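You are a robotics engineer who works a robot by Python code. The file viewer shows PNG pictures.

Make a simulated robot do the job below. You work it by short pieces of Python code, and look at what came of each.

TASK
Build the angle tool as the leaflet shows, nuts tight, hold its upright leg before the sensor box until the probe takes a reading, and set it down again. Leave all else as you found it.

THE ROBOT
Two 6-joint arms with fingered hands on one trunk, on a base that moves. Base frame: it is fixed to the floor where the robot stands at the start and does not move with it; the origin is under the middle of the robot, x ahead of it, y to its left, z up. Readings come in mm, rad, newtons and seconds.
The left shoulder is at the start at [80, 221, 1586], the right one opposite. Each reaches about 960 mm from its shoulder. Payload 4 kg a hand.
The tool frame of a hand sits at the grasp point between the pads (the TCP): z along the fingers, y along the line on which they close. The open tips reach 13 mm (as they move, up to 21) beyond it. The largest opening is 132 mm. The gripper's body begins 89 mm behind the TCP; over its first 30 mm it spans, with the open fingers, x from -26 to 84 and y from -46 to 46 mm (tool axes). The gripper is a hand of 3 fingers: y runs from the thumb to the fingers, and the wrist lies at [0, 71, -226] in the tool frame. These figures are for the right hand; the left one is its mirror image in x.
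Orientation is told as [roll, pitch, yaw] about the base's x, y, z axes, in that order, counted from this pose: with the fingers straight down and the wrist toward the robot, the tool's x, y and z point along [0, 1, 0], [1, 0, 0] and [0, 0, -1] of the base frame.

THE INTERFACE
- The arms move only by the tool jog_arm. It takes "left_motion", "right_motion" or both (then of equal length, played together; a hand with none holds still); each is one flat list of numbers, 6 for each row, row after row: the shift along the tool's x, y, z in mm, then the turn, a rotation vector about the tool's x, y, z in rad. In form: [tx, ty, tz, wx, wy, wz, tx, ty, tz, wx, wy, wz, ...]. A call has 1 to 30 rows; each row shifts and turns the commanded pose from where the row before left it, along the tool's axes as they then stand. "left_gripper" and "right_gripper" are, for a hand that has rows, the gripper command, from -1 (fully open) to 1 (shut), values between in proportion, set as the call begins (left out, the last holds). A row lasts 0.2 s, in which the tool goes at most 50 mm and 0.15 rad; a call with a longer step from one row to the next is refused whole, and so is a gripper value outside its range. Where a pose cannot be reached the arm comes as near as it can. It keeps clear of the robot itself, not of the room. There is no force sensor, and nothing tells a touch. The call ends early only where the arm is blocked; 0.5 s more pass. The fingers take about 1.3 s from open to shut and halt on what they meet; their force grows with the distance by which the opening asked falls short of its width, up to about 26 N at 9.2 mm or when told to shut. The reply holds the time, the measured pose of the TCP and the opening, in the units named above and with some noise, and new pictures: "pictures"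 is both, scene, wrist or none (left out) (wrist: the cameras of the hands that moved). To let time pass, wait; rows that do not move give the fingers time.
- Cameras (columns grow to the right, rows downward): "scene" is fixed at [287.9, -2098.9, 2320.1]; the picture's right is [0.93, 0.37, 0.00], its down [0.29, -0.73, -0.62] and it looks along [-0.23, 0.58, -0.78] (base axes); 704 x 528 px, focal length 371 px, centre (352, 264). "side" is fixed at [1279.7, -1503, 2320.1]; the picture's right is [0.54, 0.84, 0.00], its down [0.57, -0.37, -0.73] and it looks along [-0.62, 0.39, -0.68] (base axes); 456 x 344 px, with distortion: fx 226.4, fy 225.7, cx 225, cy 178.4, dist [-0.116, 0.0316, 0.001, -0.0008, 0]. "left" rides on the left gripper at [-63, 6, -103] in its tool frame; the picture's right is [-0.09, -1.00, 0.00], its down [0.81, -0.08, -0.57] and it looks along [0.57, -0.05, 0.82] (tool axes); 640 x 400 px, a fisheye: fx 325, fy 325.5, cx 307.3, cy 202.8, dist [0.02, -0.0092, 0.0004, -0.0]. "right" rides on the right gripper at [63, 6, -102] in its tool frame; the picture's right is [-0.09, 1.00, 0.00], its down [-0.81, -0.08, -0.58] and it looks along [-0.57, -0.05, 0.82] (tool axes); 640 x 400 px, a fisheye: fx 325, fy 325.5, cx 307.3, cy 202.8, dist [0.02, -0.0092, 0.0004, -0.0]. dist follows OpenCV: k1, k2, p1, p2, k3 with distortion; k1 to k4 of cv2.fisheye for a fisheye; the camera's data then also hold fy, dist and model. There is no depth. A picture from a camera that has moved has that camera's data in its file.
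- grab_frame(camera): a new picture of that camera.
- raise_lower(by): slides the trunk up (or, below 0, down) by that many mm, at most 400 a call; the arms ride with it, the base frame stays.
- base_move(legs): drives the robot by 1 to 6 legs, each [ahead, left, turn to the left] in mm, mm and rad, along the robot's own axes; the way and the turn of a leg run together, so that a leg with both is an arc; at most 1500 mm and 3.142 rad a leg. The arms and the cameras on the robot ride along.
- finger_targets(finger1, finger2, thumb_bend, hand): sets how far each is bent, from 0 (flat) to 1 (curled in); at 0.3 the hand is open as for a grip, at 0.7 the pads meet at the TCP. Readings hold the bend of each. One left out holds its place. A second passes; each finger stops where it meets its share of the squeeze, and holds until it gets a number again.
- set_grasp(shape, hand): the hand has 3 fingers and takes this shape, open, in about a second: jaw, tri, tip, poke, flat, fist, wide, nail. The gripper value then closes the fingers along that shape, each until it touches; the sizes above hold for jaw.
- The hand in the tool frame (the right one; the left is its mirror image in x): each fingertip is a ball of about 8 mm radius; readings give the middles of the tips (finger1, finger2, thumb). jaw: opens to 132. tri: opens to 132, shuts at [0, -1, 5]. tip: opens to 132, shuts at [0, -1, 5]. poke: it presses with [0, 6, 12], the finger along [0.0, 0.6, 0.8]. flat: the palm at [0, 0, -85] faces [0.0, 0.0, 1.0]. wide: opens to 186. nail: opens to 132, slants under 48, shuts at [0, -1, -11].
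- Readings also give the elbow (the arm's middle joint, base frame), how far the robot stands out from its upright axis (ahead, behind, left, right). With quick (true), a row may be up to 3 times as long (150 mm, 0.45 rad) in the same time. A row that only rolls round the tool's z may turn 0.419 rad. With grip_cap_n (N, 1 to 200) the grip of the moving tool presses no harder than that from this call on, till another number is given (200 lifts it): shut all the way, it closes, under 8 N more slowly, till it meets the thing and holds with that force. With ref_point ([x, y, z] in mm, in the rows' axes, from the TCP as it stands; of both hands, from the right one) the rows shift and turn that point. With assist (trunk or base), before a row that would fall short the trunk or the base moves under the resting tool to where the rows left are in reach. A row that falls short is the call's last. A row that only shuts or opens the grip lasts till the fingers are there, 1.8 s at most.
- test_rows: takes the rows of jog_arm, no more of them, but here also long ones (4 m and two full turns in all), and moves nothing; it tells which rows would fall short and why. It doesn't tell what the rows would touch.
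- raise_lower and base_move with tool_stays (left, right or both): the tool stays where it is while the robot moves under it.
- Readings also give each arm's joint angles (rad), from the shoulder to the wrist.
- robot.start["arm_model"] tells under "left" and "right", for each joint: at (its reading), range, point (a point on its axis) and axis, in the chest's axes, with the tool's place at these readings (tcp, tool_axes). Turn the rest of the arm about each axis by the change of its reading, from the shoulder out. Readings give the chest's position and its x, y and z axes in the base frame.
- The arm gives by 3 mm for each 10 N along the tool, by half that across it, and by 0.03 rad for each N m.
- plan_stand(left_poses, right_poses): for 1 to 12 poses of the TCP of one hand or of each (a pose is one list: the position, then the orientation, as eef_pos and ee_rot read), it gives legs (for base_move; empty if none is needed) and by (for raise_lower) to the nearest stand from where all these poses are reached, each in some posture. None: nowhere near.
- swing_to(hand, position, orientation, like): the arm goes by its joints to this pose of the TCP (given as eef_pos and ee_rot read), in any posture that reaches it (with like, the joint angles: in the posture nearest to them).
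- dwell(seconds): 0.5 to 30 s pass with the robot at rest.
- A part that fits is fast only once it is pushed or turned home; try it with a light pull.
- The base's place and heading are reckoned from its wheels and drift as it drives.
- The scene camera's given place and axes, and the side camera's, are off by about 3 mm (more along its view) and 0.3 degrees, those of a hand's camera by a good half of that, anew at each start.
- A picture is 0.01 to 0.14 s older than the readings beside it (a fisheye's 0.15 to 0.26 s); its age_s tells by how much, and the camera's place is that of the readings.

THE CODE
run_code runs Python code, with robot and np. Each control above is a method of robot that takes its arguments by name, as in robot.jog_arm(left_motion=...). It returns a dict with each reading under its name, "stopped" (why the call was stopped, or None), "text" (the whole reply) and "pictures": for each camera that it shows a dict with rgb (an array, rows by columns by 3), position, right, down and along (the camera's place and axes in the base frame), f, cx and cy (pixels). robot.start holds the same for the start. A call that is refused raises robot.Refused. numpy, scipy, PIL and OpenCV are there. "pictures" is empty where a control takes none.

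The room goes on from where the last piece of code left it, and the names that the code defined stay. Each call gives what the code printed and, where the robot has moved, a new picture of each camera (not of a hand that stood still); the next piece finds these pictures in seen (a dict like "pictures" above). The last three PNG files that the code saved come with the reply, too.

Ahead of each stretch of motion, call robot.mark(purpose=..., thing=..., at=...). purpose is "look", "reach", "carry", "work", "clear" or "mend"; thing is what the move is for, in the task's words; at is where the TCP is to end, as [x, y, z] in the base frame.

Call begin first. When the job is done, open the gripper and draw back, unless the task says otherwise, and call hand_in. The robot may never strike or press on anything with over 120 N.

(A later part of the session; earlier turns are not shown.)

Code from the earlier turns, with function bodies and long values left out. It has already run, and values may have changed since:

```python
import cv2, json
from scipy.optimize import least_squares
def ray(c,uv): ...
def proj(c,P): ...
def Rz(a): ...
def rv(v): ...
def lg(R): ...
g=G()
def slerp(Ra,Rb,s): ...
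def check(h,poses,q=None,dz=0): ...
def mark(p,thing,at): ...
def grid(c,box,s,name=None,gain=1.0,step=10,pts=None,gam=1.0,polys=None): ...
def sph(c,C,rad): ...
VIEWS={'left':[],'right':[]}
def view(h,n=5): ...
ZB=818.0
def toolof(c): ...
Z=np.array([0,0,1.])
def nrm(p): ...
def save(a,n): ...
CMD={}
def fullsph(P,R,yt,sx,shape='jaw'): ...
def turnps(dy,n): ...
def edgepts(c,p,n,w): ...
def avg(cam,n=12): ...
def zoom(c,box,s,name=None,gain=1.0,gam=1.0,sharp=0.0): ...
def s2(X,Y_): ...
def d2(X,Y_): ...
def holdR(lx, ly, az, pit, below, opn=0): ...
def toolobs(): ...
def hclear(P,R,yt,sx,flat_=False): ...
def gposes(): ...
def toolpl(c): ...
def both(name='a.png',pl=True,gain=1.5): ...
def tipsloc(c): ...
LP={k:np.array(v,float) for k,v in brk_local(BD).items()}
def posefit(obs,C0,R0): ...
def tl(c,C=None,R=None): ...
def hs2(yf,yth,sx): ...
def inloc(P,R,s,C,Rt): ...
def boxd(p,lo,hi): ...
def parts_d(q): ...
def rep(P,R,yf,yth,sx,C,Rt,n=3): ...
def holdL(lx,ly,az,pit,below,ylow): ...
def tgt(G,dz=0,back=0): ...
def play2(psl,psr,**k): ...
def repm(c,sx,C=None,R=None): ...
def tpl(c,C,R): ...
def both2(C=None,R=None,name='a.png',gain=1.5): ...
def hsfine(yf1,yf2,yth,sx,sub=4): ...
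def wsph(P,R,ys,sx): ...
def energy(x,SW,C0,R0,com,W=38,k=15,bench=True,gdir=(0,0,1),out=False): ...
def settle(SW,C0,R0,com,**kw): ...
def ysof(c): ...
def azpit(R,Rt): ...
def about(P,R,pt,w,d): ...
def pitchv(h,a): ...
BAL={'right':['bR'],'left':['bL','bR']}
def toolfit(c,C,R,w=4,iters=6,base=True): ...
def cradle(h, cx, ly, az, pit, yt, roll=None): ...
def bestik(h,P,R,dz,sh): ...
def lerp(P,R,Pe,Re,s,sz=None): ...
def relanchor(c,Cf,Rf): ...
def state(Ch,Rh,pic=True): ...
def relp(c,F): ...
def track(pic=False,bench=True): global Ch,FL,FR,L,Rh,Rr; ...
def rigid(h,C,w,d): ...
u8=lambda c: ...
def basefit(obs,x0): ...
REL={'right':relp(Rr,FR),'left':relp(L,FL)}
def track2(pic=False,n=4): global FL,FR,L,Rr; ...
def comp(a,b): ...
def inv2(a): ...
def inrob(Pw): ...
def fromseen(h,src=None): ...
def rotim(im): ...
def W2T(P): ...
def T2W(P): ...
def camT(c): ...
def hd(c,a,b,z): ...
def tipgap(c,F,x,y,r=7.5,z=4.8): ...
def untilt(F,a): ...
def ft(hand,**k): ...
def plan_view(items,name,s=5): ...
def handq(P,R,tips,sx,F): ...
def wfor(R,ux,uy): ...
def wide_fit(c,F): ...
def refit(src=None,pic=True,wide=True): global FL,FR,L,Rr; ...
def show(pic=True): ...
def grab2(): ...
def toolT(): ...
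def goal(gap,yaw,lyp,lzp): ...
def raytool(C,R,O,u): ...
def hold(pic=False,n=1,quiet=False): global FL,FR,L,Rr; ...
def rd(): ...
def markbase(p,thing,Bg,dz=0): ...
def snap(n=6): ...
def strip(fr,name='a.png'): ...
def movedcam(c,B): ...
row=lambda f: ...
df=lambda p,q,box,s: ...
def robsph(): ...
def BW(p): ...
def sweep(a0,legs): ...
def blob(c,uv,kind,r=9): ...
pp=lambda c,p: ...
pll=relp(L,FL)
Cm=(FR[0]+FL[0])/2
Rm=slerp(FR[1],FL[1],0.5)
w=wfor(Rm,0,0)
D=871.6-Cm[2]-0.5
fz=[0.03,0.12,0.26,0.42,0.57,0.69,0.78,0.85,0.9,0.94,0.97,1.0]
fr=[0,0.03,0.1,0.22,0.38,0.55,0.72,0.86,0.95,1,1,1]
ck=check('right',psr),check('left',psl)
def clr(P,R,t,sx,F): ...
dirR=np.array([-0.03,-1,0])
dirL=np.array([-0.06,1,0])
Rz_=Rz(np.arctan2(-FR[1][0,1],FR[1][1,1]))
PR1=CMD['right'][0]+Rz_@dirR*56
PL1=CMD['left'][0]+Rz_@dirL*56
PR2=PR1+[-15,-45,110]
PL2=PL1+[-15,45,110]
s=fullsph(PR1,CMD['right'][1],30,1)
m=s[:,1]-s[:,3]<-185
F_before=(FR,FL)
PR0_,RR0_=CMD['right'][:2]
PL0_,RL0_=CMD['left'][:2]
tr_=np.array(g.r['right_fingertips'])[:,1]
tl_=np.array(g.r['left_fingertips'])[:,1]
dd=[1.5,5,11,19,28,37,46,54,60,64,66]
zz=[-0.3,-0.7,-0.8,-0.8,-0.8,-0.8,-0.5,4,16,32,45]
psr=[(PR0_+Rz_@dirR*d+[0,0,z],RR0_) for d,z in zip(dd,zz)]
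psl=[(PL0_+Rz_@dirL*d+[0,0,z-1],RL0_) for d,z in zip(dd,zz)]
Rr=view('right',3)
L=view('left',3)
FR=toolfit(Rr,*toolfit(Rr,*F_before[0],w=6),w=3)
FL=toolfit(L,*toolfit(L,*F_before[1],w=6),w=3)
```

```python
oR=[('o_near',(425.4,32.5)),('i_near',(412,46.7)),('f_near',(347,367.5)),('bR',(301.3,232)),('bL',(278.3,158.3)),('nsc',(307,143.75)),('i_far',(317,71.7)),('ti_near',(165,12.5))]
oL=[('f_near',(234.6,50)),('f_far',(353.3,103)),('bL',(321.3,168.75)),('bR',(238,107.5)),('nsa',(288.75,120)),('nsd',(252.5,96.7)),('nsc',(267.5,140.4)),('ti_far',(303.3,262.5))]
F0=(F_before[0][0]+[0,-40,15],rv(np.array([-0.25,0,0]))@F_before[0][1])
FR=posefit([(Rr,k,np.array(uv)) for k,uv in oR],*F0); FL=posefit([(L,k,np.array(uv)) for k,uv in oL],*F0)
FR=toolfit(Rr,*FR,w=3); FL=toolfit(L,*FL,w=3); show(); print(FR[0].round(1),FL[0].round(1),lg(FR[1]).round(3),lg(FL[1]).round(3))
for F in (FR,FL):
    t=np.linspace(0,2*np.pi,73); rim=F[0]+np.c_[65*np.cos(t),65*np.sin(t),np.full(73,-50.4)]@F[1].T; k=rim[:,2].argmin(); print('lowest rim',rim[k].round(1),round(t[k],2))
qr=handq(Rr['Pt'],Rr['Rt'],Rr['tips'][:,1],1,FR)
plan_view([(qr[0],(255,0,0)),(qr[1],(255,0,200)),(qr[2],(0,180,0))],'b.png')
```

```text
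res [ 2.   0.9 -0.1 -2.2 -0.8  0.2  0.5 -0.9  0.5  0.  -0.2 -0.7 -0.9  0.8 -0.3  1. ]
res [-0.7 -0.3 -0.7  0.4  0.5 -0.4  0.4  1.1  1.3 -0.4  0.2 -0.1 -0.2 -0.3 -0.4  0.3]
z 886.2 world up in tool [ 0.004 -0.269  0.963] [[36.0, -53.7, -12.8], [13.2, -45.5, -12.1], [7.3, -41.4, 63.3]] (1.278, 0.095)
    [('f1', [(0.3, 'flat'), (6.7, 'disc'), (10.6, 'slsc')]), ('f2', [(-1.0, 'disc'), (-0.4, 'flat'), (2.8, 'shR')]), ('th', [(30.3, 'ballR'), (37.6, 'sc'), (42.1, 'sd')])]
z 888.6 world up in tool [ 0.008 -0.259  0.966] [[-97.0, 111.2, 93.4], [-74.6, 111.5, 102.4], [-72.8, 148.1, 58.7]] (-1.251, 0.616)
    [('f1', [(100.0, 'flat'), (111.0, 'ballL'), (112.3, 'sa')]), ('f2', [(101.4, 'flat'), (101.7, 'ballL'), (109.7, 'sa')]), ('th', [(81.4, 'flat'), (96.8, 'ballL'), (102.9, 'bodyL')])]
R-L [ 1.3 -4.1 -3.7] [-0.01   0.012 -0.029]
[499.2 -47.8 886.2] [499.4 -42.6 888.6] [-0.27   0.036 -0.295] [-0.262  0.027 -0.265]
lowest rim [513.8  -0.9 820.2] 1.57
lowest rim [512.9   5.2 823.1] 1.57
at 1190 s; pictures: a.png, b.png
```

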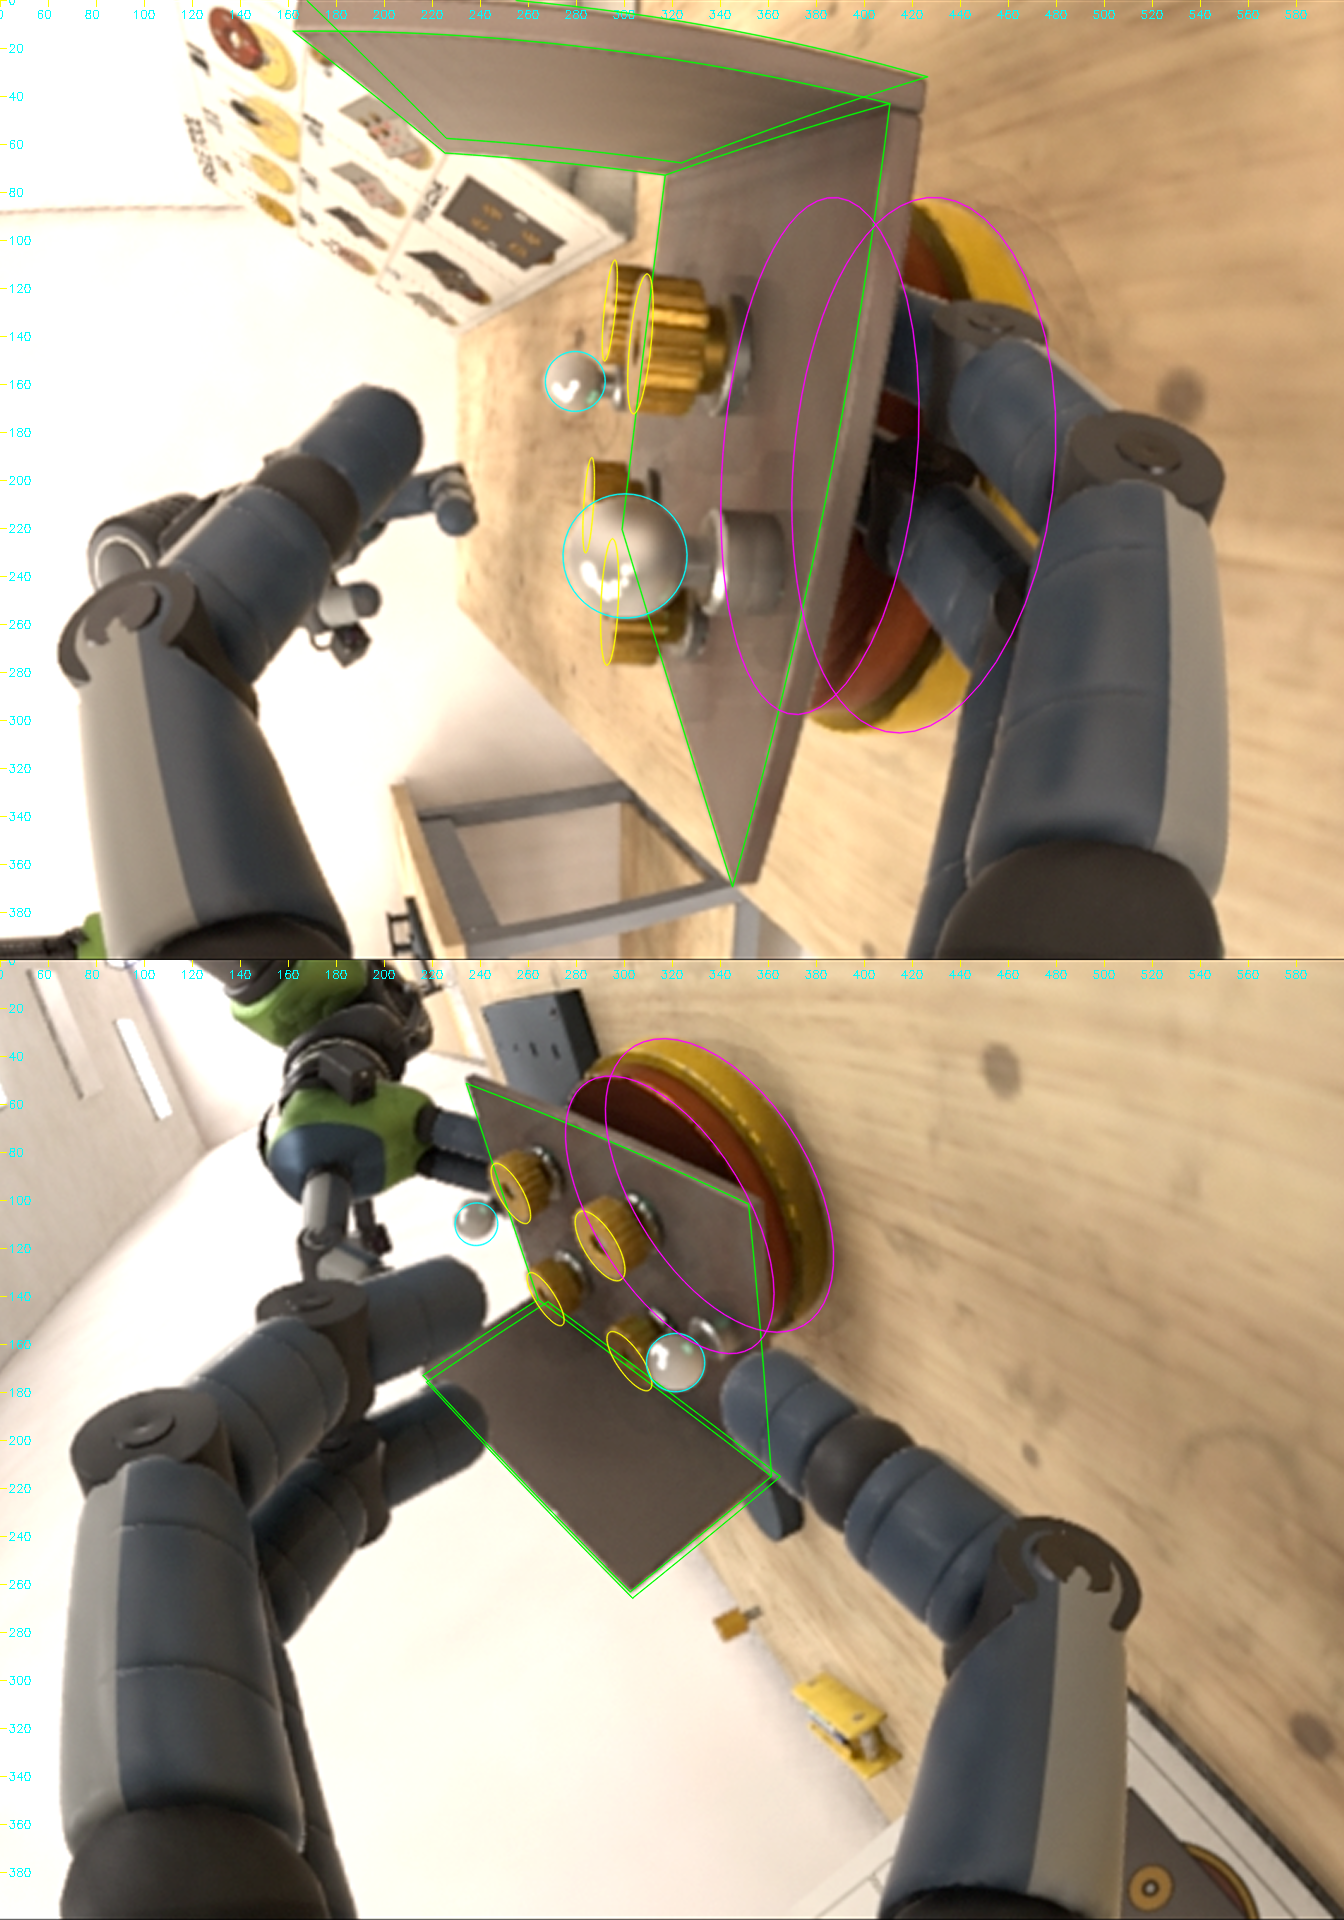

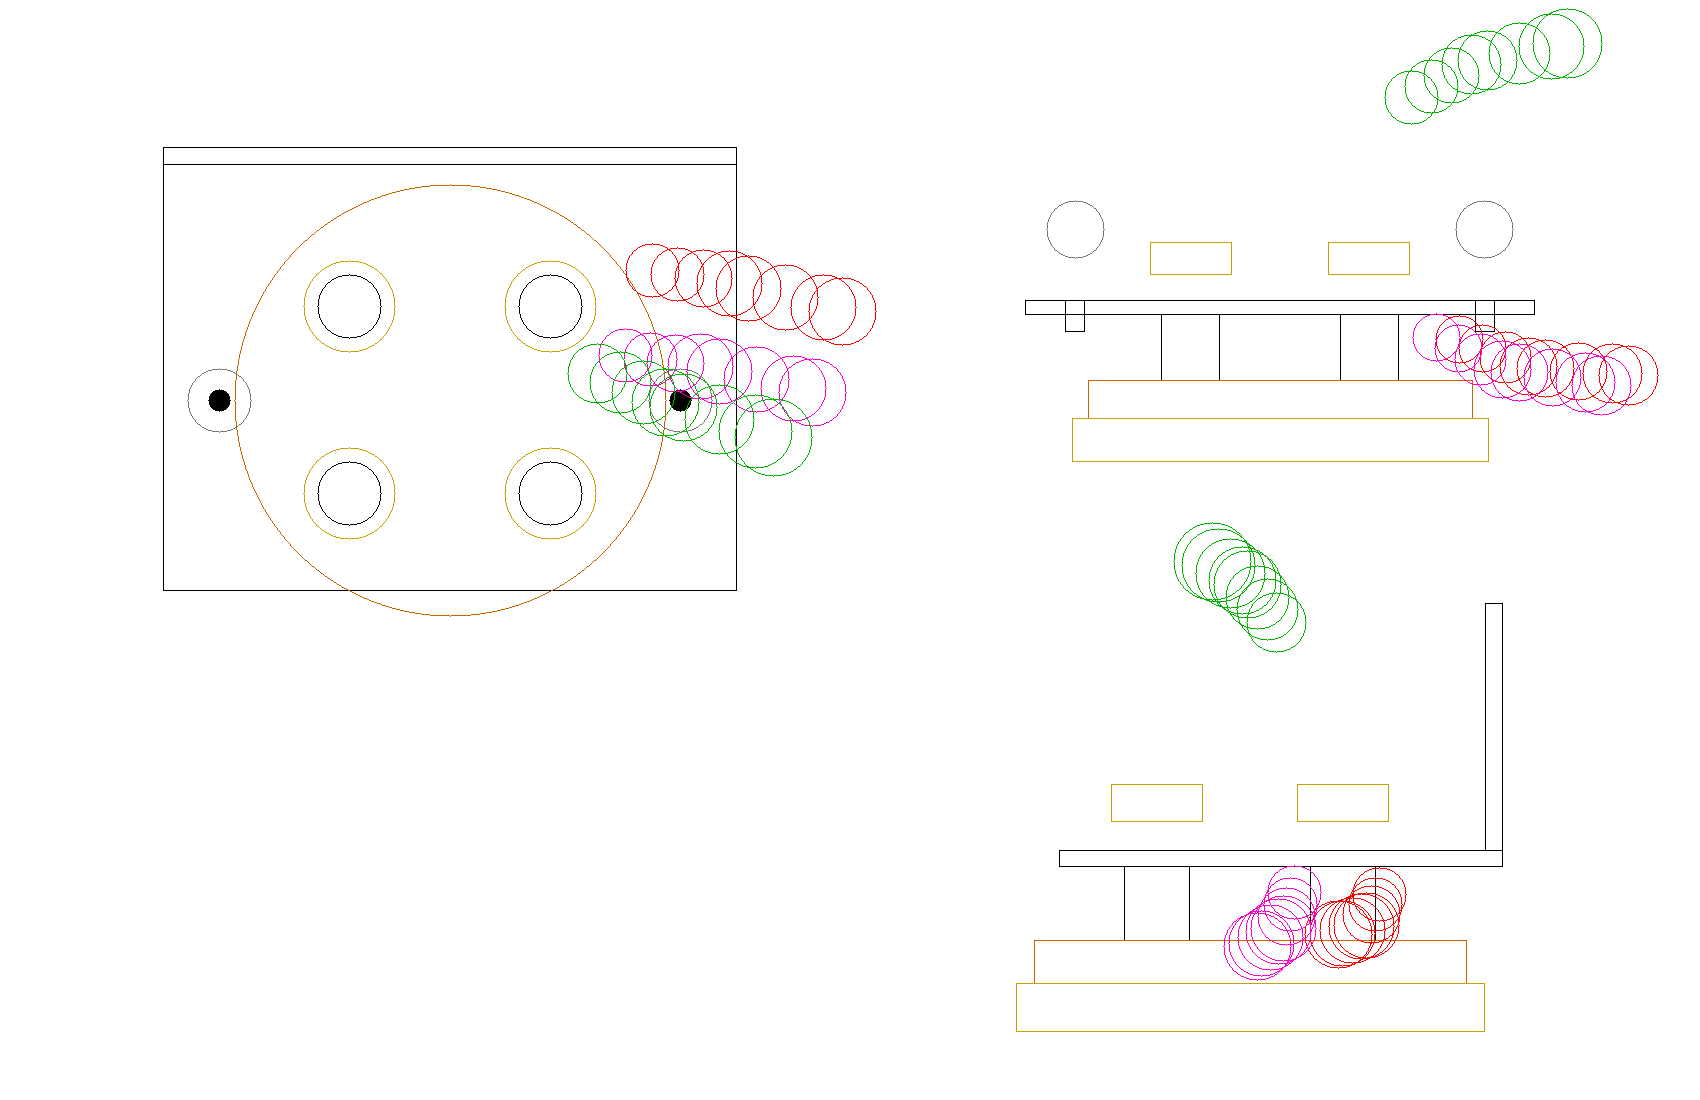

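```python
I3=np.eye(3); O3=np.zeros(3)
def handloc(tip2,az,pit,roll,y2):
    zt=np.array([np.cos(az)*np.cos(pit),np.sin(az)*np.cos(pit),-np.sin(pit)]); up=Z-zt*(Z@zt); up/=np.linalg.norm(up); R=np.c_[np.cross(-up,zt),-up,zt]@Rz(roll)
    return np.array(tip2)-R@[-12,y2,4.8],R
def gaps(P,R,y1,y2,yt):
    out={}
    for nm,yy,i in (('f1',y1,0),('f2',y2,1),('th',y1,2)):
        s,m=hs2(yy,yt,1); D=parts_d(inloc(P,R,s[i*m:(i+1)*m],O3,I3))
        for k,v in D.items(): out[nm+':'+k]=float(v.min())+(1.1 if k=='disc' else 0)
    return out
def score(x,y1,y2,yt,verbose=False):
    P,R=handloc([14.5,-45.5,x[0]],x[1],x[2],x[3],y2); w=(9,'')
    for d in (0,3,6,10,15,20,26,32):
        G=gaps(P+[x[4]*d,-d,x[5]*min(d,20)],R,y1,y2,yt); k=min(G,key=G.get); w=min(w,(G[k],k))
        if verbose: print('  ',d,[(k,round(G[k],1)) for k in sorted(G,key=G.get)[:4]])
    return -w[0]
from scipy.optimize import minimize
Pl_=FR[1].T@(Rr['Pt']-FR[0]); Rl_=FR[1].T@Rr['Rt']; print('roll now',lg(handloc(O3,*azpit(Rr['Rt'],FR[1]),0,20)[1].T@Rl_).round(3))
best={}
for y1,y2,yt,r0 in ((29.5,18.7,44,-0.42),(29.5,18.7,44,0.42),(30,30,30,0.0)):
    r=minimize(lambda v:score([v[0]*10,1.25,v[1],v[2],0.0,-0.1],y1,y2,yt),[-1.45,0.52,r0],method='Nelder-Mead',options=dict(maxfev=120,initial_simplex=np.array([-1.45,0.52,r0])+np.vstack([O3,np.diag([0.08,0.05,0.06])])))
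    print(y1,y2,r.x.round(3),round(-r.fun,2)); best[(y1,y2,r0)]=r.x; score([r.x[0]*10,1.25,r.x[1],r.x[2],0,-0.1],y1,y2,yt,True)
```

```text
roll now [-0.     0.    -0.251]
29.5 18.7 [-1.387  0.517 -0.336] 1.77
   0 [('f2:flat', 1.8), ('f1:flat', 1.8), ('f2:disc', 1.8), ('f2:slsc', 1.9)]
   3 [('f2:flat', 2.1), ('f2:disc', 2.3), ('f1:flat', 3.1), ('f2:shR', 3.3)]
   6 [('f2:flat', 2.4), ('f2:disc', 2.8), ('f2:shR', 3.7), ('f1:flat', 3.8)]
   10 [('f2:flat', 2.8), ('f2:disc', 3.1), ('f2:shR', 4.3), ('f1:flat', 4.5)]
   15 [('f2:flat', 3.3), ('f2:disc', 3.4), ('f2:shR', 4.8), ('f1:flat', 5.3)]
   20 [('f2:disc', 3.0), ('f2:flat', 3.8), ('f2:shR', 5.1), ('f1:flat', 5.8)]
   26 [('f2:flat', 3.8), ('f2:disc', 5.7), ('f1:flat', 5.8), ('f2:shR', 6.6)]
   32 [('f2:flat', 3.8), ('f1:flat', 7.4), ('f2:shR', 9.8), ('f2:disc', 11.1)]
29.5 18.7 [-1.637  0.629 -0.039] 0.38
   0 [('f2:disc', 0.4), ('f2:shR', 0.4), ('f2:flat', 0.5), ('f1:disc', 0.9)]
   3 [('f2:disc', 0.7), ('f2:shR', 1.4), ('f2:flat', 1.8), ('f1:disc', 3.5)]
   6 [('f2:disc', 0.9), ('f2:shR', 2.4), ('f2:flat', 2.7), ('f1:plate', 5.3)]
   10 [('f2:disc', 0.9), ('f2:shR', 3.6), ('f2:flat', 4.1), ('f1:plate', 6.5)]
   15 [('f2:disc', 1.0), ('f2:shR', 5.0), ('f2:flat', 5.8), ('th:sc', 7.0)]
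   20 [('f2:disc', 0.7), ('f2:flat', 6.3), ('f2:shR', 6.4), ('th:sc', 6.5)]
   26 [('f2:disc', 4.7), ('f2:flat', 6.3), ('th:sc', 6.7), ('f2:shR', 7.9)]
   32 [('f2:flat', 6.3), ('th:sc', 8.3), ('f2:disc', 10.5), ('f2:shR', 10.8)]
30 30 [-1.446  0.403 -0.071] 0.79
   0 [('f2:shR', 0.8), ('f2:disc', 0.8), ('f1:flat', 0.8), ('f2:slsc', 1.9)]
   3 [('f1:flat', 1.1), ('f2:disc', 1.3), ('f2:shR', 1.5), ('f2:flat', 2.7)]
   6 [('f1:flat', 1.4), ('f2:disc', 1.8), ('f2:shR', 2.2), ('f2:flat', 3.0)]
   10 [('f1:flat', 1.8), ('f2:disc', 2.5), ('f2:shR', 3.2), ('f2:flat', 3.4)]
   15 [('f1:flat', 2.3), ('f2:disc', 2.8), ('f2:flat', 3.9), ('f2:shR', 4.3)]
   20 [('f1:flat', 2.8), ('f2:disc', 4.2), ('f2:flat', 4.4), ('f2:shR', 5.4)]
   26 [('f1:flat', 2.8), ('f2:flat', 4.4), ('f2:disc', 5.6), ('f2:shR', 6.9)]
   32 [('f1:flat', 3.7), ('f2:flat', 4.4), ('f2:shR', 10.0), ('f2:disc', 10.5)]
at 1190 s; pictures: none, as the robot has not moved
```

```python
Pt_,Rt2=handloc([14.0,-46.5,-13.9],1.25,0.517,-0.336,18.7)
pv=np.array([0,65,-50.4]); PV=FR[0]+FR[1]@pv; wl=wfor(FR[1],0,0); Rlev=rv(wl)@FR[1]; shift=Rlev@np.array([0,30,0.]); dzl=872.6-50.4-PV[2]
P0c,R0c=CMD['right'][:2]; off=P0c-Rr['Pt']; Roff=lg(R0c@Rr['Rt'].T); print(off.round(1),Roff.round(3),dzl)
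psr=[]
for s,sh in zip([0.02,0.08,0.17,0.29,0.42,0.55,0.66,0.76,0.84,0.91,0.96,1.0],[0.04,0.16,0.35,0.57,0.77,0.92,1,1,1,1,1,1]):
    R_=rv(wl*s)@FR[1]; C_=PV+shift*sh+[0,0,dzl*s]-R_@pv
    psr.append((C_+R_@(Pl_+(Pt_-Pl_)*s)+off*(1-s),rv(Roff*(1-s))@R_@slerp(Rl_,Rt2,s)))
Fpred=(C_,R_); print(C_.round(1),lg(R_).round(3)); ck=check('right',psr); print(ck); assert ck['margin']>0.04 and ck['err']<0.002
mark('mend','angle tool (set it flat again)',psr[-1][0]); play2(None,psr)
ft('right',finger1=0.573,finger2=0.636)
Rr=view('right',3); toolof(Rr); L=view('left',3); toolof(L)
FR=toolfit(Rr,*toolfit(Rr,*Fpred,w=8),w=3); FL=toolfit(L,*toolfit(L,*FR,w=6),w=3); show(); print(FR[0].round(1),FL[0].round(1),lg(FR[1]).round(3),lg(FL[1]).round(3),(Rr['Pt']-CMD['right'][0]).round(1))
```

```text
[-0.1  0.4  8.8] [ 0.007  0.    -0.006] 2.041737892144056
[503.6 -34.4 872.6] [-0.    -0.    -0.297]
{'margin': np.float64(0.11), 'err': np.float64(0.0), 'dq': np.float64(0.04), 'q': array([ 0.57,  0.18,  0.  ,  0.94,  1.63, -1.79,  0.85])}
right 1193.3 e [ 1.9 -0.3 -3.9] [ 0.011 -0.014  0.002] [[11.7, 30.4, 5.9], [-12.4, 11.1, -0.9], [0.0, -43.9, 3.3]] None
{'finger1': 0.573, 'finger2': 0.636} 1195.5 L [0.56, 0.56, 0.59] [30.5, 31.2, -24.4] R [30.4, 19.0, -43.9] None
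z 871.9 world up in tool [ 0.004 -0.002  1.   ] [[32.5, -59.0, -18.6], [8.5, -48.7, -15.8], [9.7, -18.6, 40.7]] (1.209, 0.503)
    [('f1', [(0.0, 'disc'), (5.2, 'flat'), (11.9, 'plate')]), ('f2', [(-0.3, 'disc'), (0.4, 'shR'), (3.4, 'flat')]), ('th', [(14.5, 'sc'), (24.4, 'sd'), (29.3, 'wsc')])]
z 873.0 world up in tool [ 0.003 -0.001  1.   ] [[-98.0, 121.6, 76.2], [-75.6, 123.2, 85.0], [-72.4, 147.1, 33.3]] (-1.336, 0.364)
    [('f1', [(90.4, 'flat'), (108.0, 'ballL'), (110.3, 'sa')]), ('f2', [(90.9, 'flat'), (97.3, 'ballL'), (106.7, 'sa')]), ('th', [(66.9, 'flat'), (90.4, 'ballL'), (93.5, 'bodyL')])]
R-L [ 1.1 -3.3 -1.1] [-0.001 -0.001 -0.035]
[509.1 -33.2 871.9] [508.9 -29.7 873. ] [-0.003 -0.004 -0.254] [-0.001 -0.003 -0.219] [ 1.   0.  -1.8]
at 1196 s; pictures: scene, right, side, a.png
```

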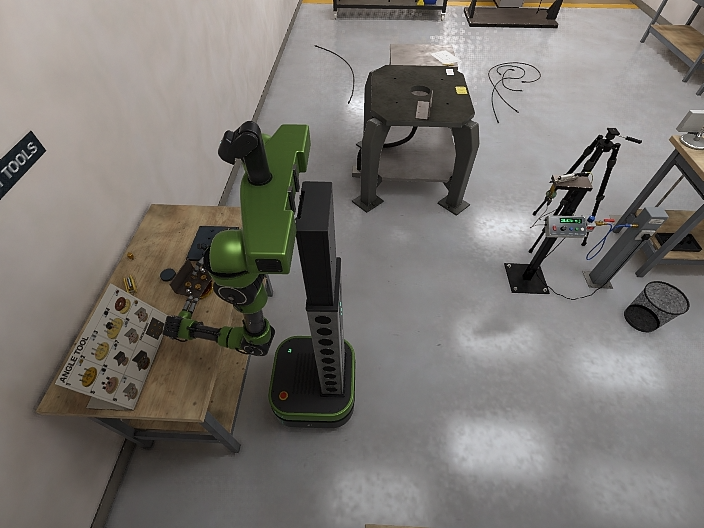

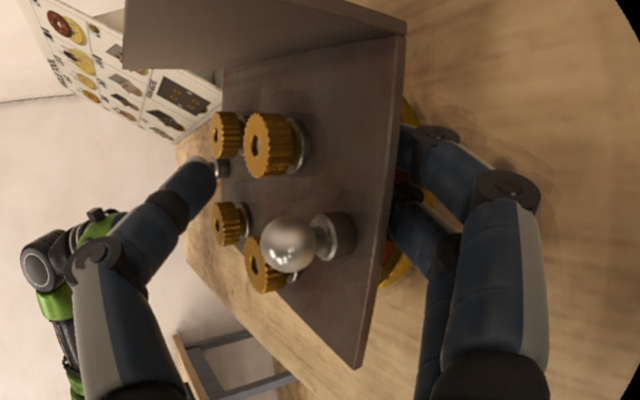

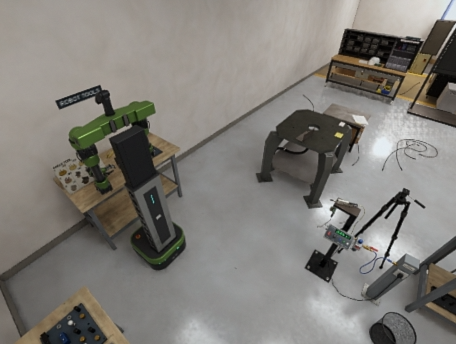

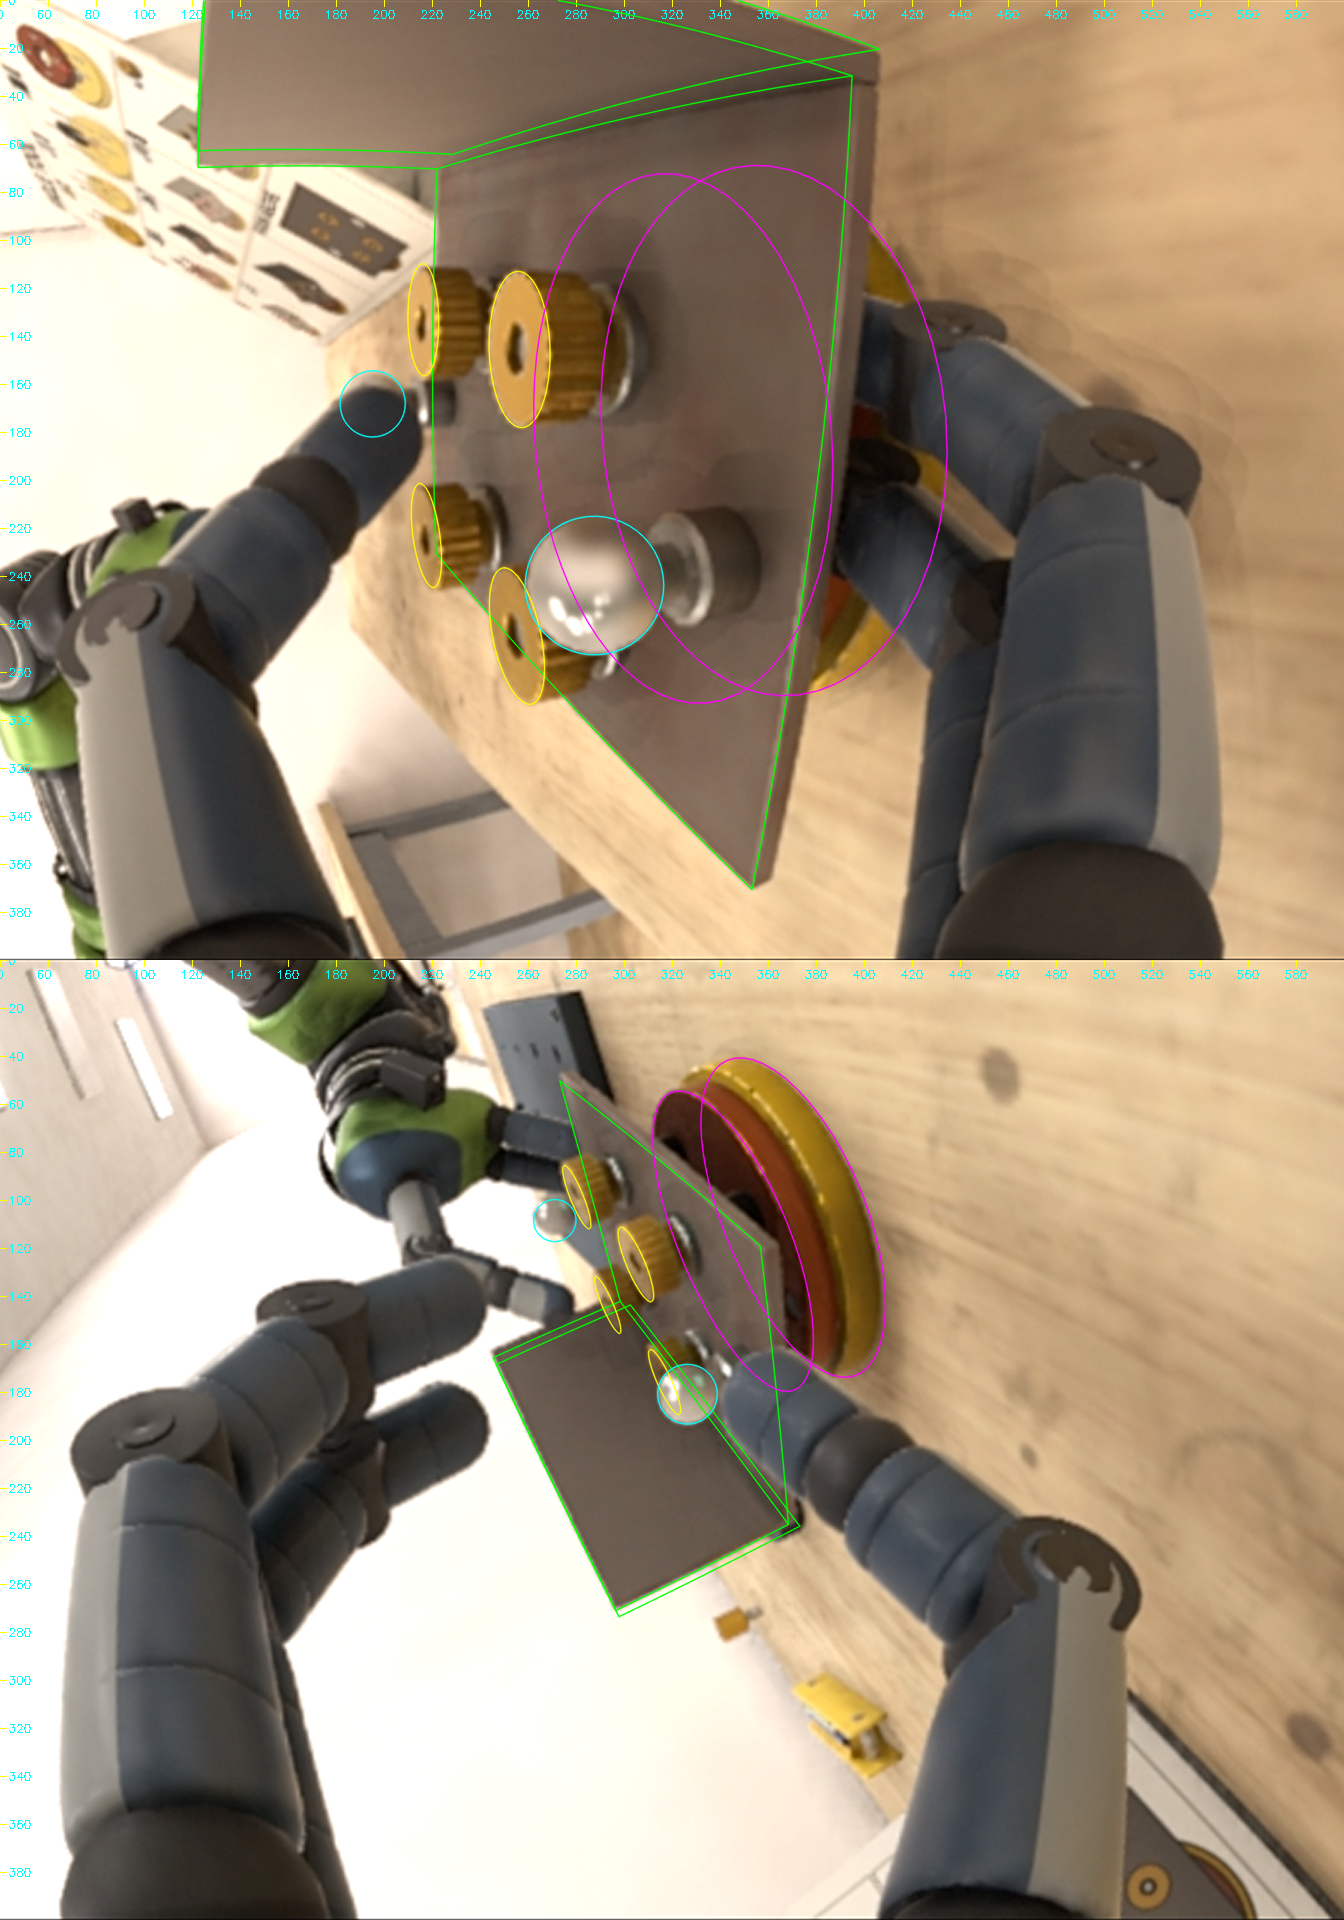

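```python
P0c,R0c=CMD['right'][:2]; Fs=FR; Rz_=Rz(np.arctan2(-FR[1][0,1],FR[1][1,1]))
path=[(1.5,0.5,0.5),(4,2.5,1),(5.5,7,1.2),(6.5,14,1),(7,23,0.7),(7,32,0.7),(7,40,0.7),(7,45,1),(7,47,1.5)]
for dx,d,dz in path:
    G=gaps(FR[1].T@(Rr['Pt']-FR[0])+[dx,-d,dz],FR[1].T@Rr['Rt'],30.4,19,44); print(d,[(k,round(G[k],1)) for k in sorted(G,key=G.get)[:3]])
psr=[(P0c+Rz_@np.array([dx,-d,dz]),R0c) for dx,d,dz in path]; ck=check('right',psr); print(ck); assert ck['margin']>0.04
s=fullsph(psr[-1][0]-[0,0,1.8],R0c,30,1); m=s[:,1]-s[:,3]<-188; print('over tray lowest',(s[m,2]-s[m,3]).min().round(1))
mark('clear','angle tool (draw the right hand out)',psr[-1][0]); play2(None,psr)
L0=L; L=view('left',3); toolof(L); Rr=view('right',3); toolof(Rr); FL0=FL
FL=toolfit(L,*FL,w=4); FR=toolfit(Rr,*toolfit(Rr,*FR,w=6),w=3); show(); print('tool moved',(FL[0]-FL0[0]).round(1),(FR[0]-Fs[0]).round(1))
```

```text
0.5 [('f2:shR', 0.5), ('f2:disc', 1.4), ('f1:disc', 2.3)]
2.5 [('f2:shR', 1.7), ('f2:flat', 2.4), ('f2:disc', 2.5)]
7 [('f2:flat', 2.2), ('f2:shR', 3.1), ('f2:disc', 3.7)]
14 [('f2:flat', 2.4), ('f2:disc', 4.5), ('f2:shR', 4.6)]
23 [('f2:flat', 2.7), ('f1:flat', 5.5), ('f2:disc', 7.0)]
32 [('f2:flat', 2.8), ('f1:flat', 9.9), ('th:ballR', 11.6)]
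40 [('f2:flat', 6.3), ('th:ballR', 8.6), ('f1:flat', 16.1)]
45 [('th:ballR', 8.1), ('f2:flat', 9.9), ('f1:flat', 20.3)]
47 [('th:ballR', 8.5), ('f2:flat', 11.3), ('f1:flat', 21.9)]
{'margin': np.float64(0.13), 'err': np.float64(0.0), 'dq': np.float64(0.02), 'q': array([ 0.67,  0.27,  0.  ,  0.81,  1.58, -1.88,  0.81])}
over tray lowest 846.1
right 1198.6 e [-0.   0.9 -2.6] [ 0.008 -0.011  0.003] [[11.7, 30.4, 5.9], [-11.9, 19.0, 5.5], [0.0, -43.9, 3.3]] None
z 872.5 world up in tool [ 0.005 -0.004  1.   ] [[37.5, -104.7, -18.4], [13.5, -94.5, -15.6], [14.8, -64.5, 41.0]] (1.209, 0.502)
    [('f1', [(21.4, 'flat'), (34.5, 'leg'), (40.4, 'plate')]), ('f2', [(10.9, 'flat'), (22.0, 'bodyR'), (23.1, 'shR')]), ('th', [(6.3, 'ballR'), (23.5, 'bodyR'), (23.5, 'sc')])]
z 874.0 world up in tool [ 0.006 -0.003  1.   ] [[-98.3, 121.4, 76.7], [-75.8, 123.1, 85.5], [-72.7, 147.0, 33.8]] (-1.334, 0.365)
    [('f1', [(90.9, 'flat'), (108.3, 'ballL'), (110.6, 'sa')]), ('f2', [(91.3, 'flat'), (97.6, 'ballL'), (107.0, 'sa')]), ('th', [(67.1, 'flat'), (90.7, 'ballL'), (93.8, 'bodyL')])]
R-L [ 1.1 -3.6 -1.5] [-0.001  0.002 -0.03 ]
tool moved [ 0.3 -0.1  1. ] [ 0.3 -0.3  0.6]
at 1199 s; pictures: scene, right, side, a.png
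```

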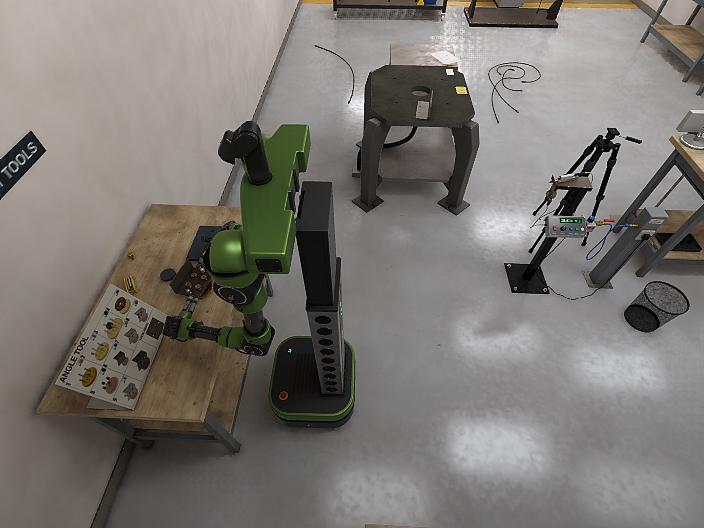

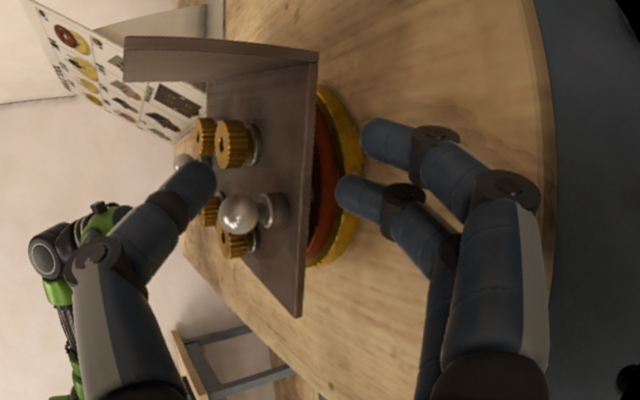

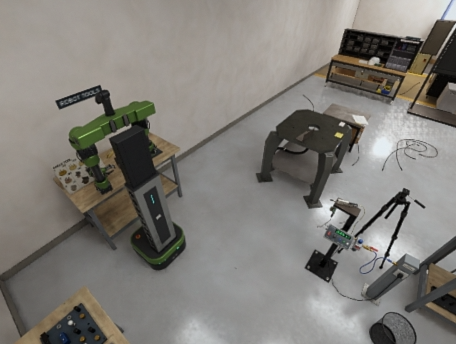

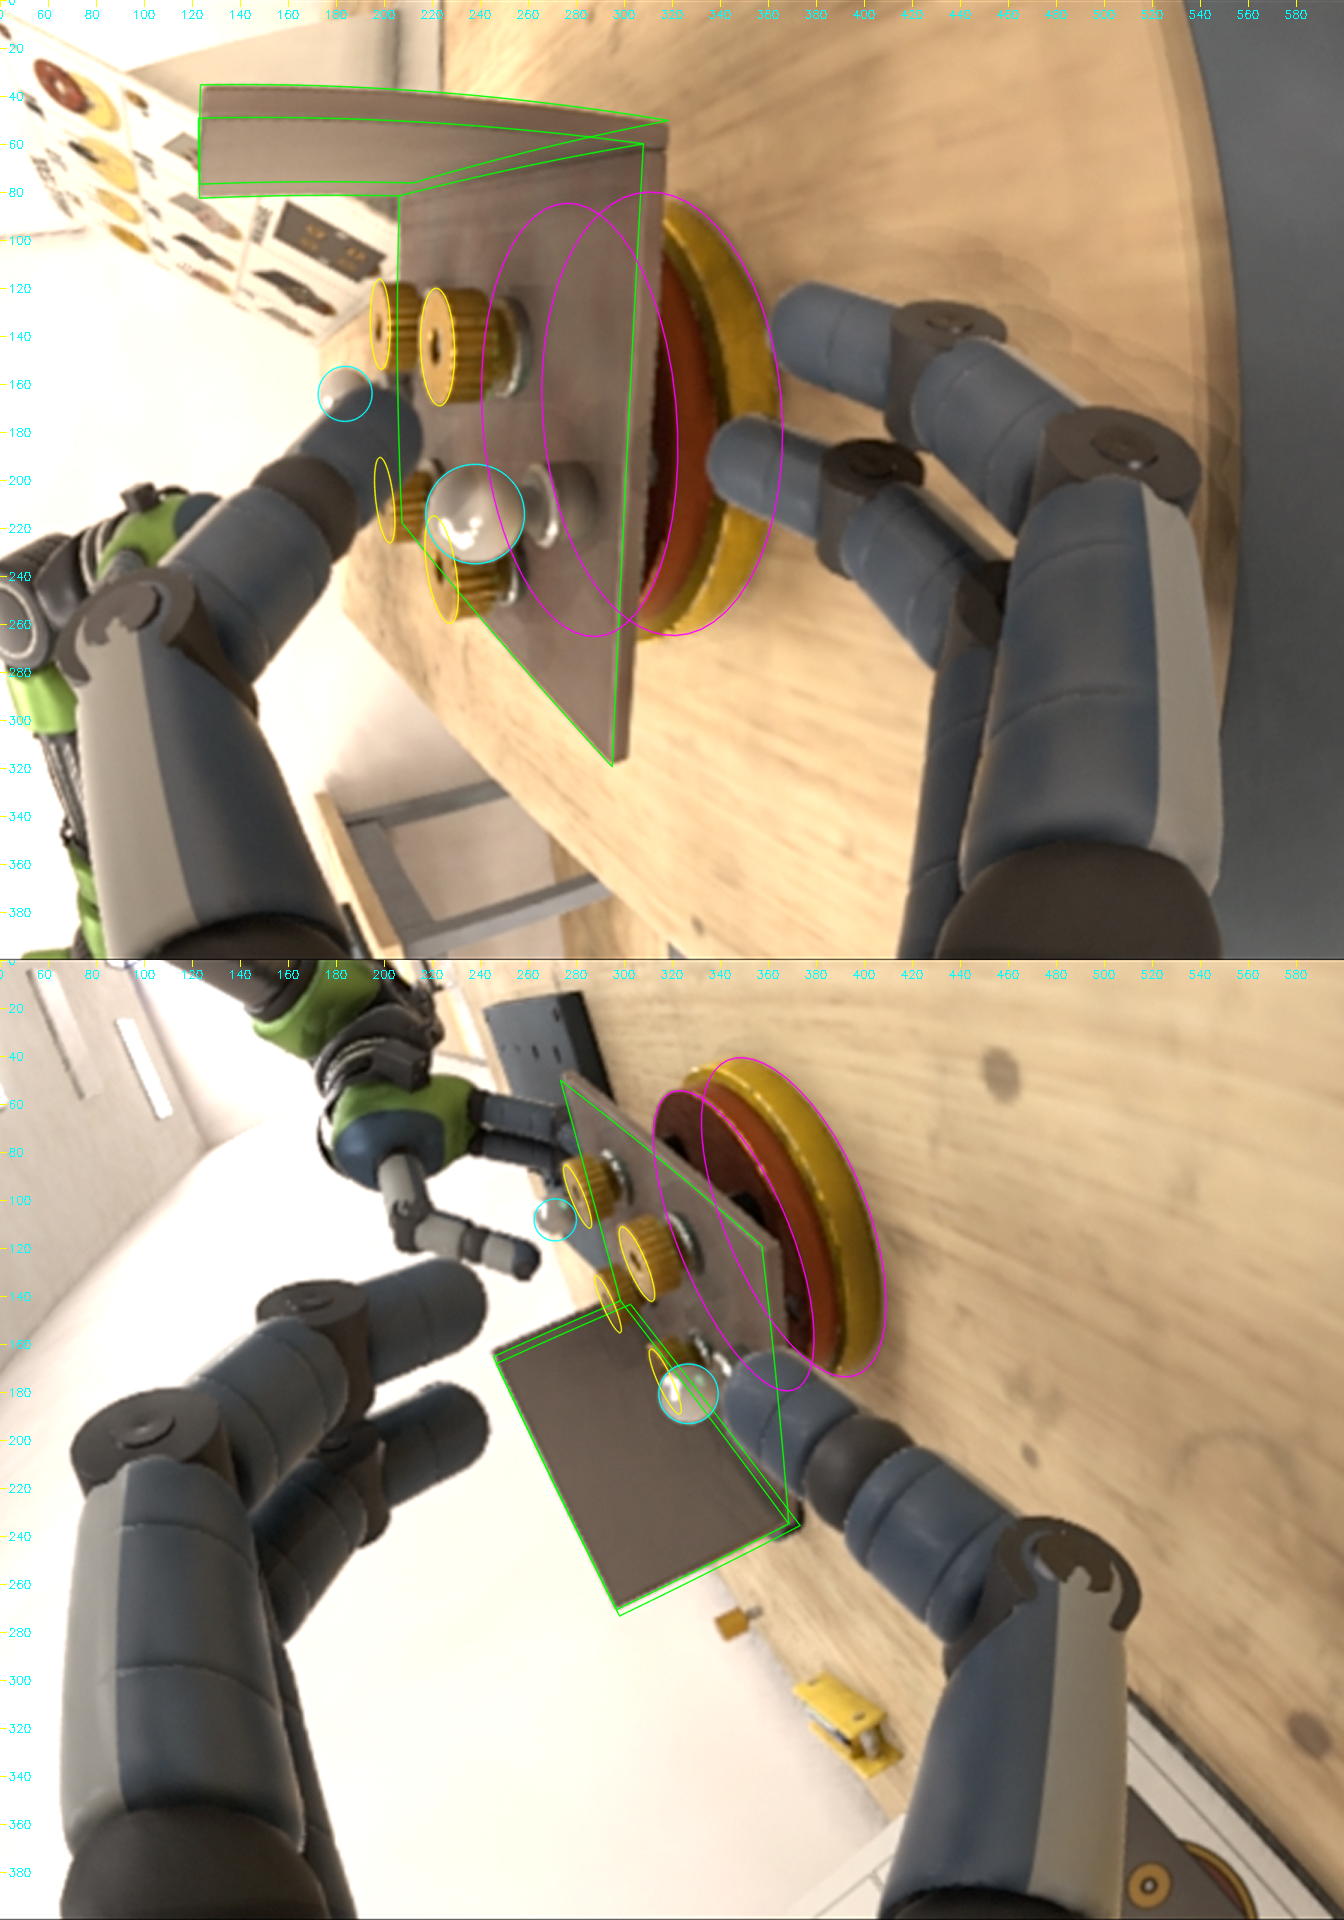

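```python
def ballfit(c,F,k):
    p0=F[0]+F[1]@LP[k]
    for w_ in (4,2.5,2):
        pl=sph(c,p0,9.0); n_=nrm(pl); q,s=edgepts(c,pl,n_,w_); ww=np.minimum(s/np.percentile(s,60),1)**2
        v=ray(c,proj(c,p0)); e1=F[1][:,2]; e2=np.cross(v,e1); e2/=np.linalg.norm(e2)
        so=least_squares(lambda x:ww*((sph(c,p0+x[0]*e1+x[1]*e2,9.0)-q)*n_).sum(1),np.zeros(2)+1e-4,loss='cauchy',f_scale=0.5); p0=p0+so.x[0]*e1+so.x[1]*e2
    return (F[1].T@(p0-F[0])).round(2)
Rr=view('right',8); toolof(Rr); L=view('left',8); toolof(L)
BALs=dict(BAL); BAL['right']=[]; BAL['left']=[]
FR=toolfit(Rr,*FR,w=2.5); FL=toolfit(L,*FL,w=2.5); BAL.update(BALs)
print('ball R',ballfit(Rr,FR,'bR'),ballfit(L,FL,'bR'),'ball L',ballfit(L,FL,'bL'),'home',LP['bR'])
print([(c['t']) for c in VIEWS['left'][-30:]])
save(np.hstack([grid(Rr,(190,100,320,270),6,None,1.6,gam=0.75,step=20),grid(L,(240,70,390,240),6,None,1.8,gam=0.7,step=20)]),'a.png')
```

```text
ball R [  0.53 -63.74  21.91] [ -2.11 -65.13  20.83] ball L [ 0.36 64.16 21.88] home [  0.1  -63.9   22.05]
[1072.9, 1072.9, 1074.9, 1077.3, 1080.3, 1083.3, 1086.3, 1088.5, 1090.7, 1090.7, 1108.4, 1128.3, 1129.4, 1136.2, 1136.2, 1141.0, 1144.2, 1147.0, 1147.0, 1150.5, 1164.1, 1177.4, 1181.4, 1181.4, 1181.4, 1184.9, 1190.3, 1195.5, 1198.6, 1198.6]
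at 1199 s; pictures: a.png
```

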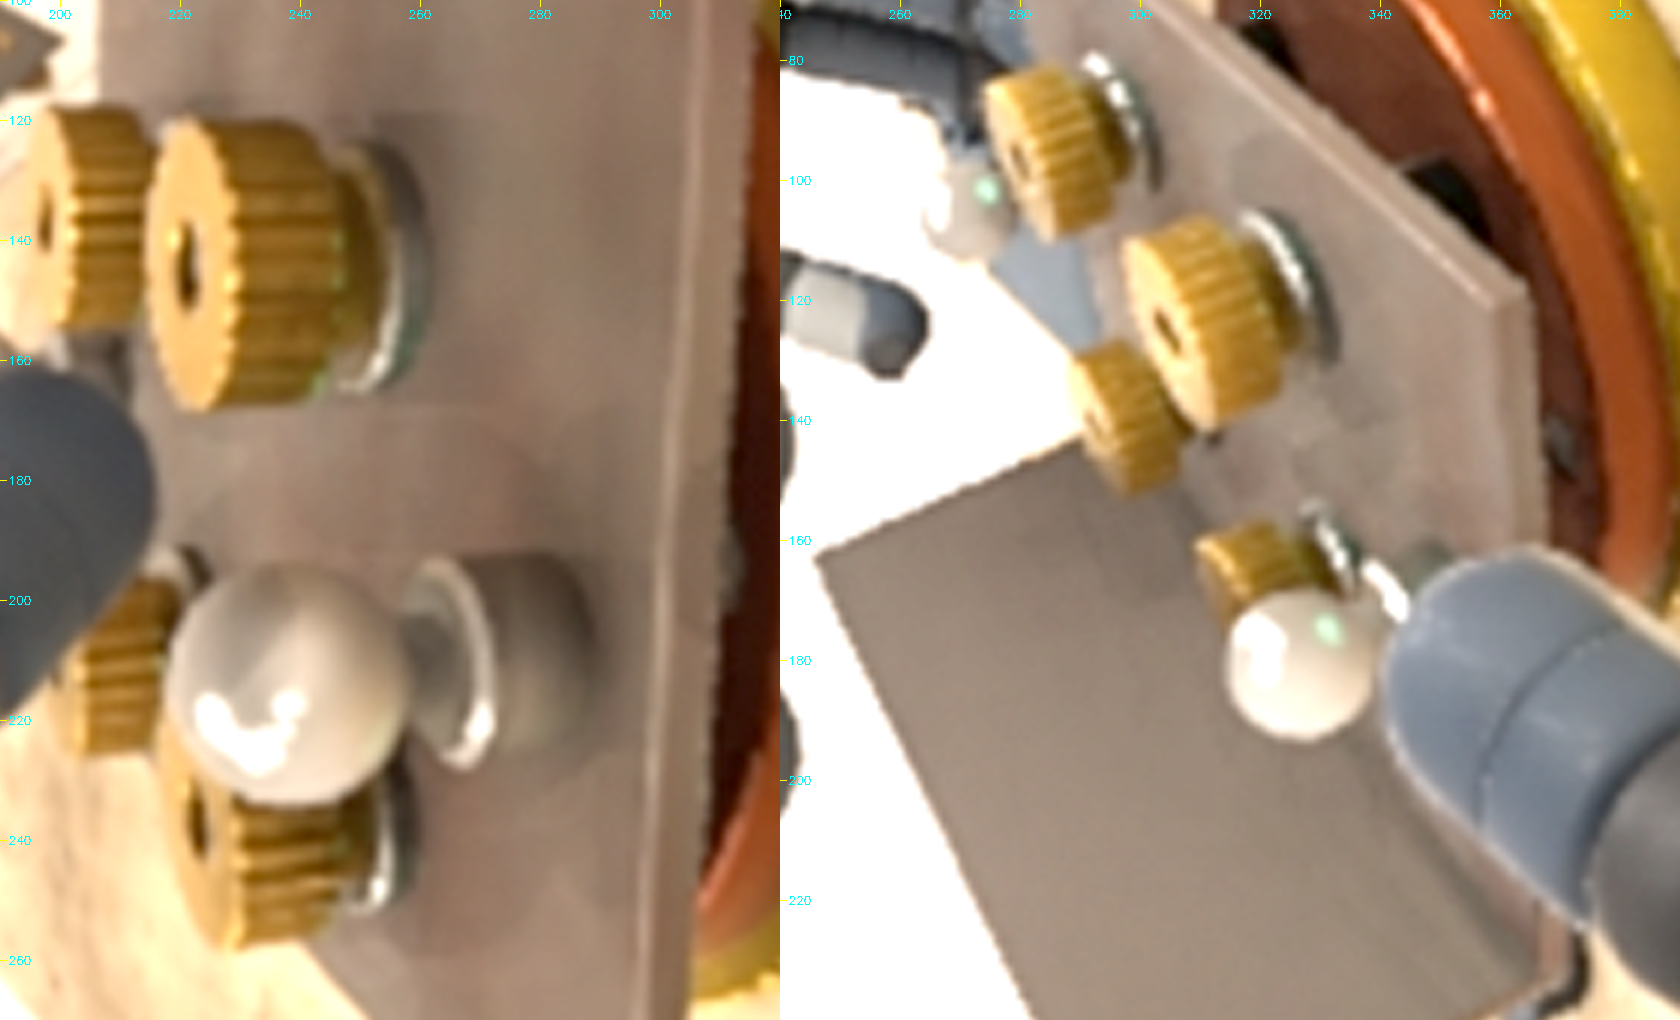

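```python
V={}
for c in VIEWS['left'][-30:]: V[c['t']]=c
for c in V.values():
    if 'Pt' not in c: toolof(c)
FV={}
for t in (1088.5,1090.7):
    c=V[t]; FV[t]=toolfit(c,c['Pt']+c['Rt']@REL['left'][0],c['Rt']@REL['left'][1],w=3)
c=V[1184.9]; FV[1184.9]=F_before[1]; rel=relp(c,F_before[1])
for t in (1181.4,1177.4,1164.1,1150.5,1147.0,1141.0,1136.2,1128.3):
    c=V[t]; FV[t]=toolfit(c,*toolfit(c,c['Pt']+c['Rt']@rel[0],c['Rt']@rel[1],w=7),w=3); rel=relp(c,FV[t])
FV[1198.6]=FL; V[1198.6]=L
def unwrap(c,F,k,th,zs):
    p=np.array([[LP[k][0]+12.5*np.cos(a),LP[k][1]+12.5*np.sin(a),z] for z in zs for a in th]); uv=proj(c,F[0]+p@F[1].T).astype(np.float32).reshape(len(zs),len(th),2)
    return cv2.remap(c['rgb'],uv[...,0],uv[...,1],cv2.INTER_CUBIC)
th=np.linspace(0.7,3.5,840); zs=np.linspace(19.5,6.5,62); rows=[]
for t in sorted(FV):
    im=unwrap(V[t],FV[t],'nsa',th,zs).astype(float); im=np.clip(im*140/im[15:45,200:640].mean()*0.7,0,255).astype(np.uint8); im2=unwrap(V[t],FV[t],'nsd',th,zs).astype(float); im2=np.clip(im2*140/im2[15:45,200:640].mean()*0.7,0,255).astype(np.uint8)
    im=np.ascontiguousarray(np.hstack([im,im2])); cv2.putText(im,str(t),(3,14),0,0.5,(255,255,255),1); rows.append(np.pad(im,((0,4),(0,0),(0,0))))
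save(np.vstack(rows),'a.png')
```

```text
at 1199 s; pictures: a.png
```

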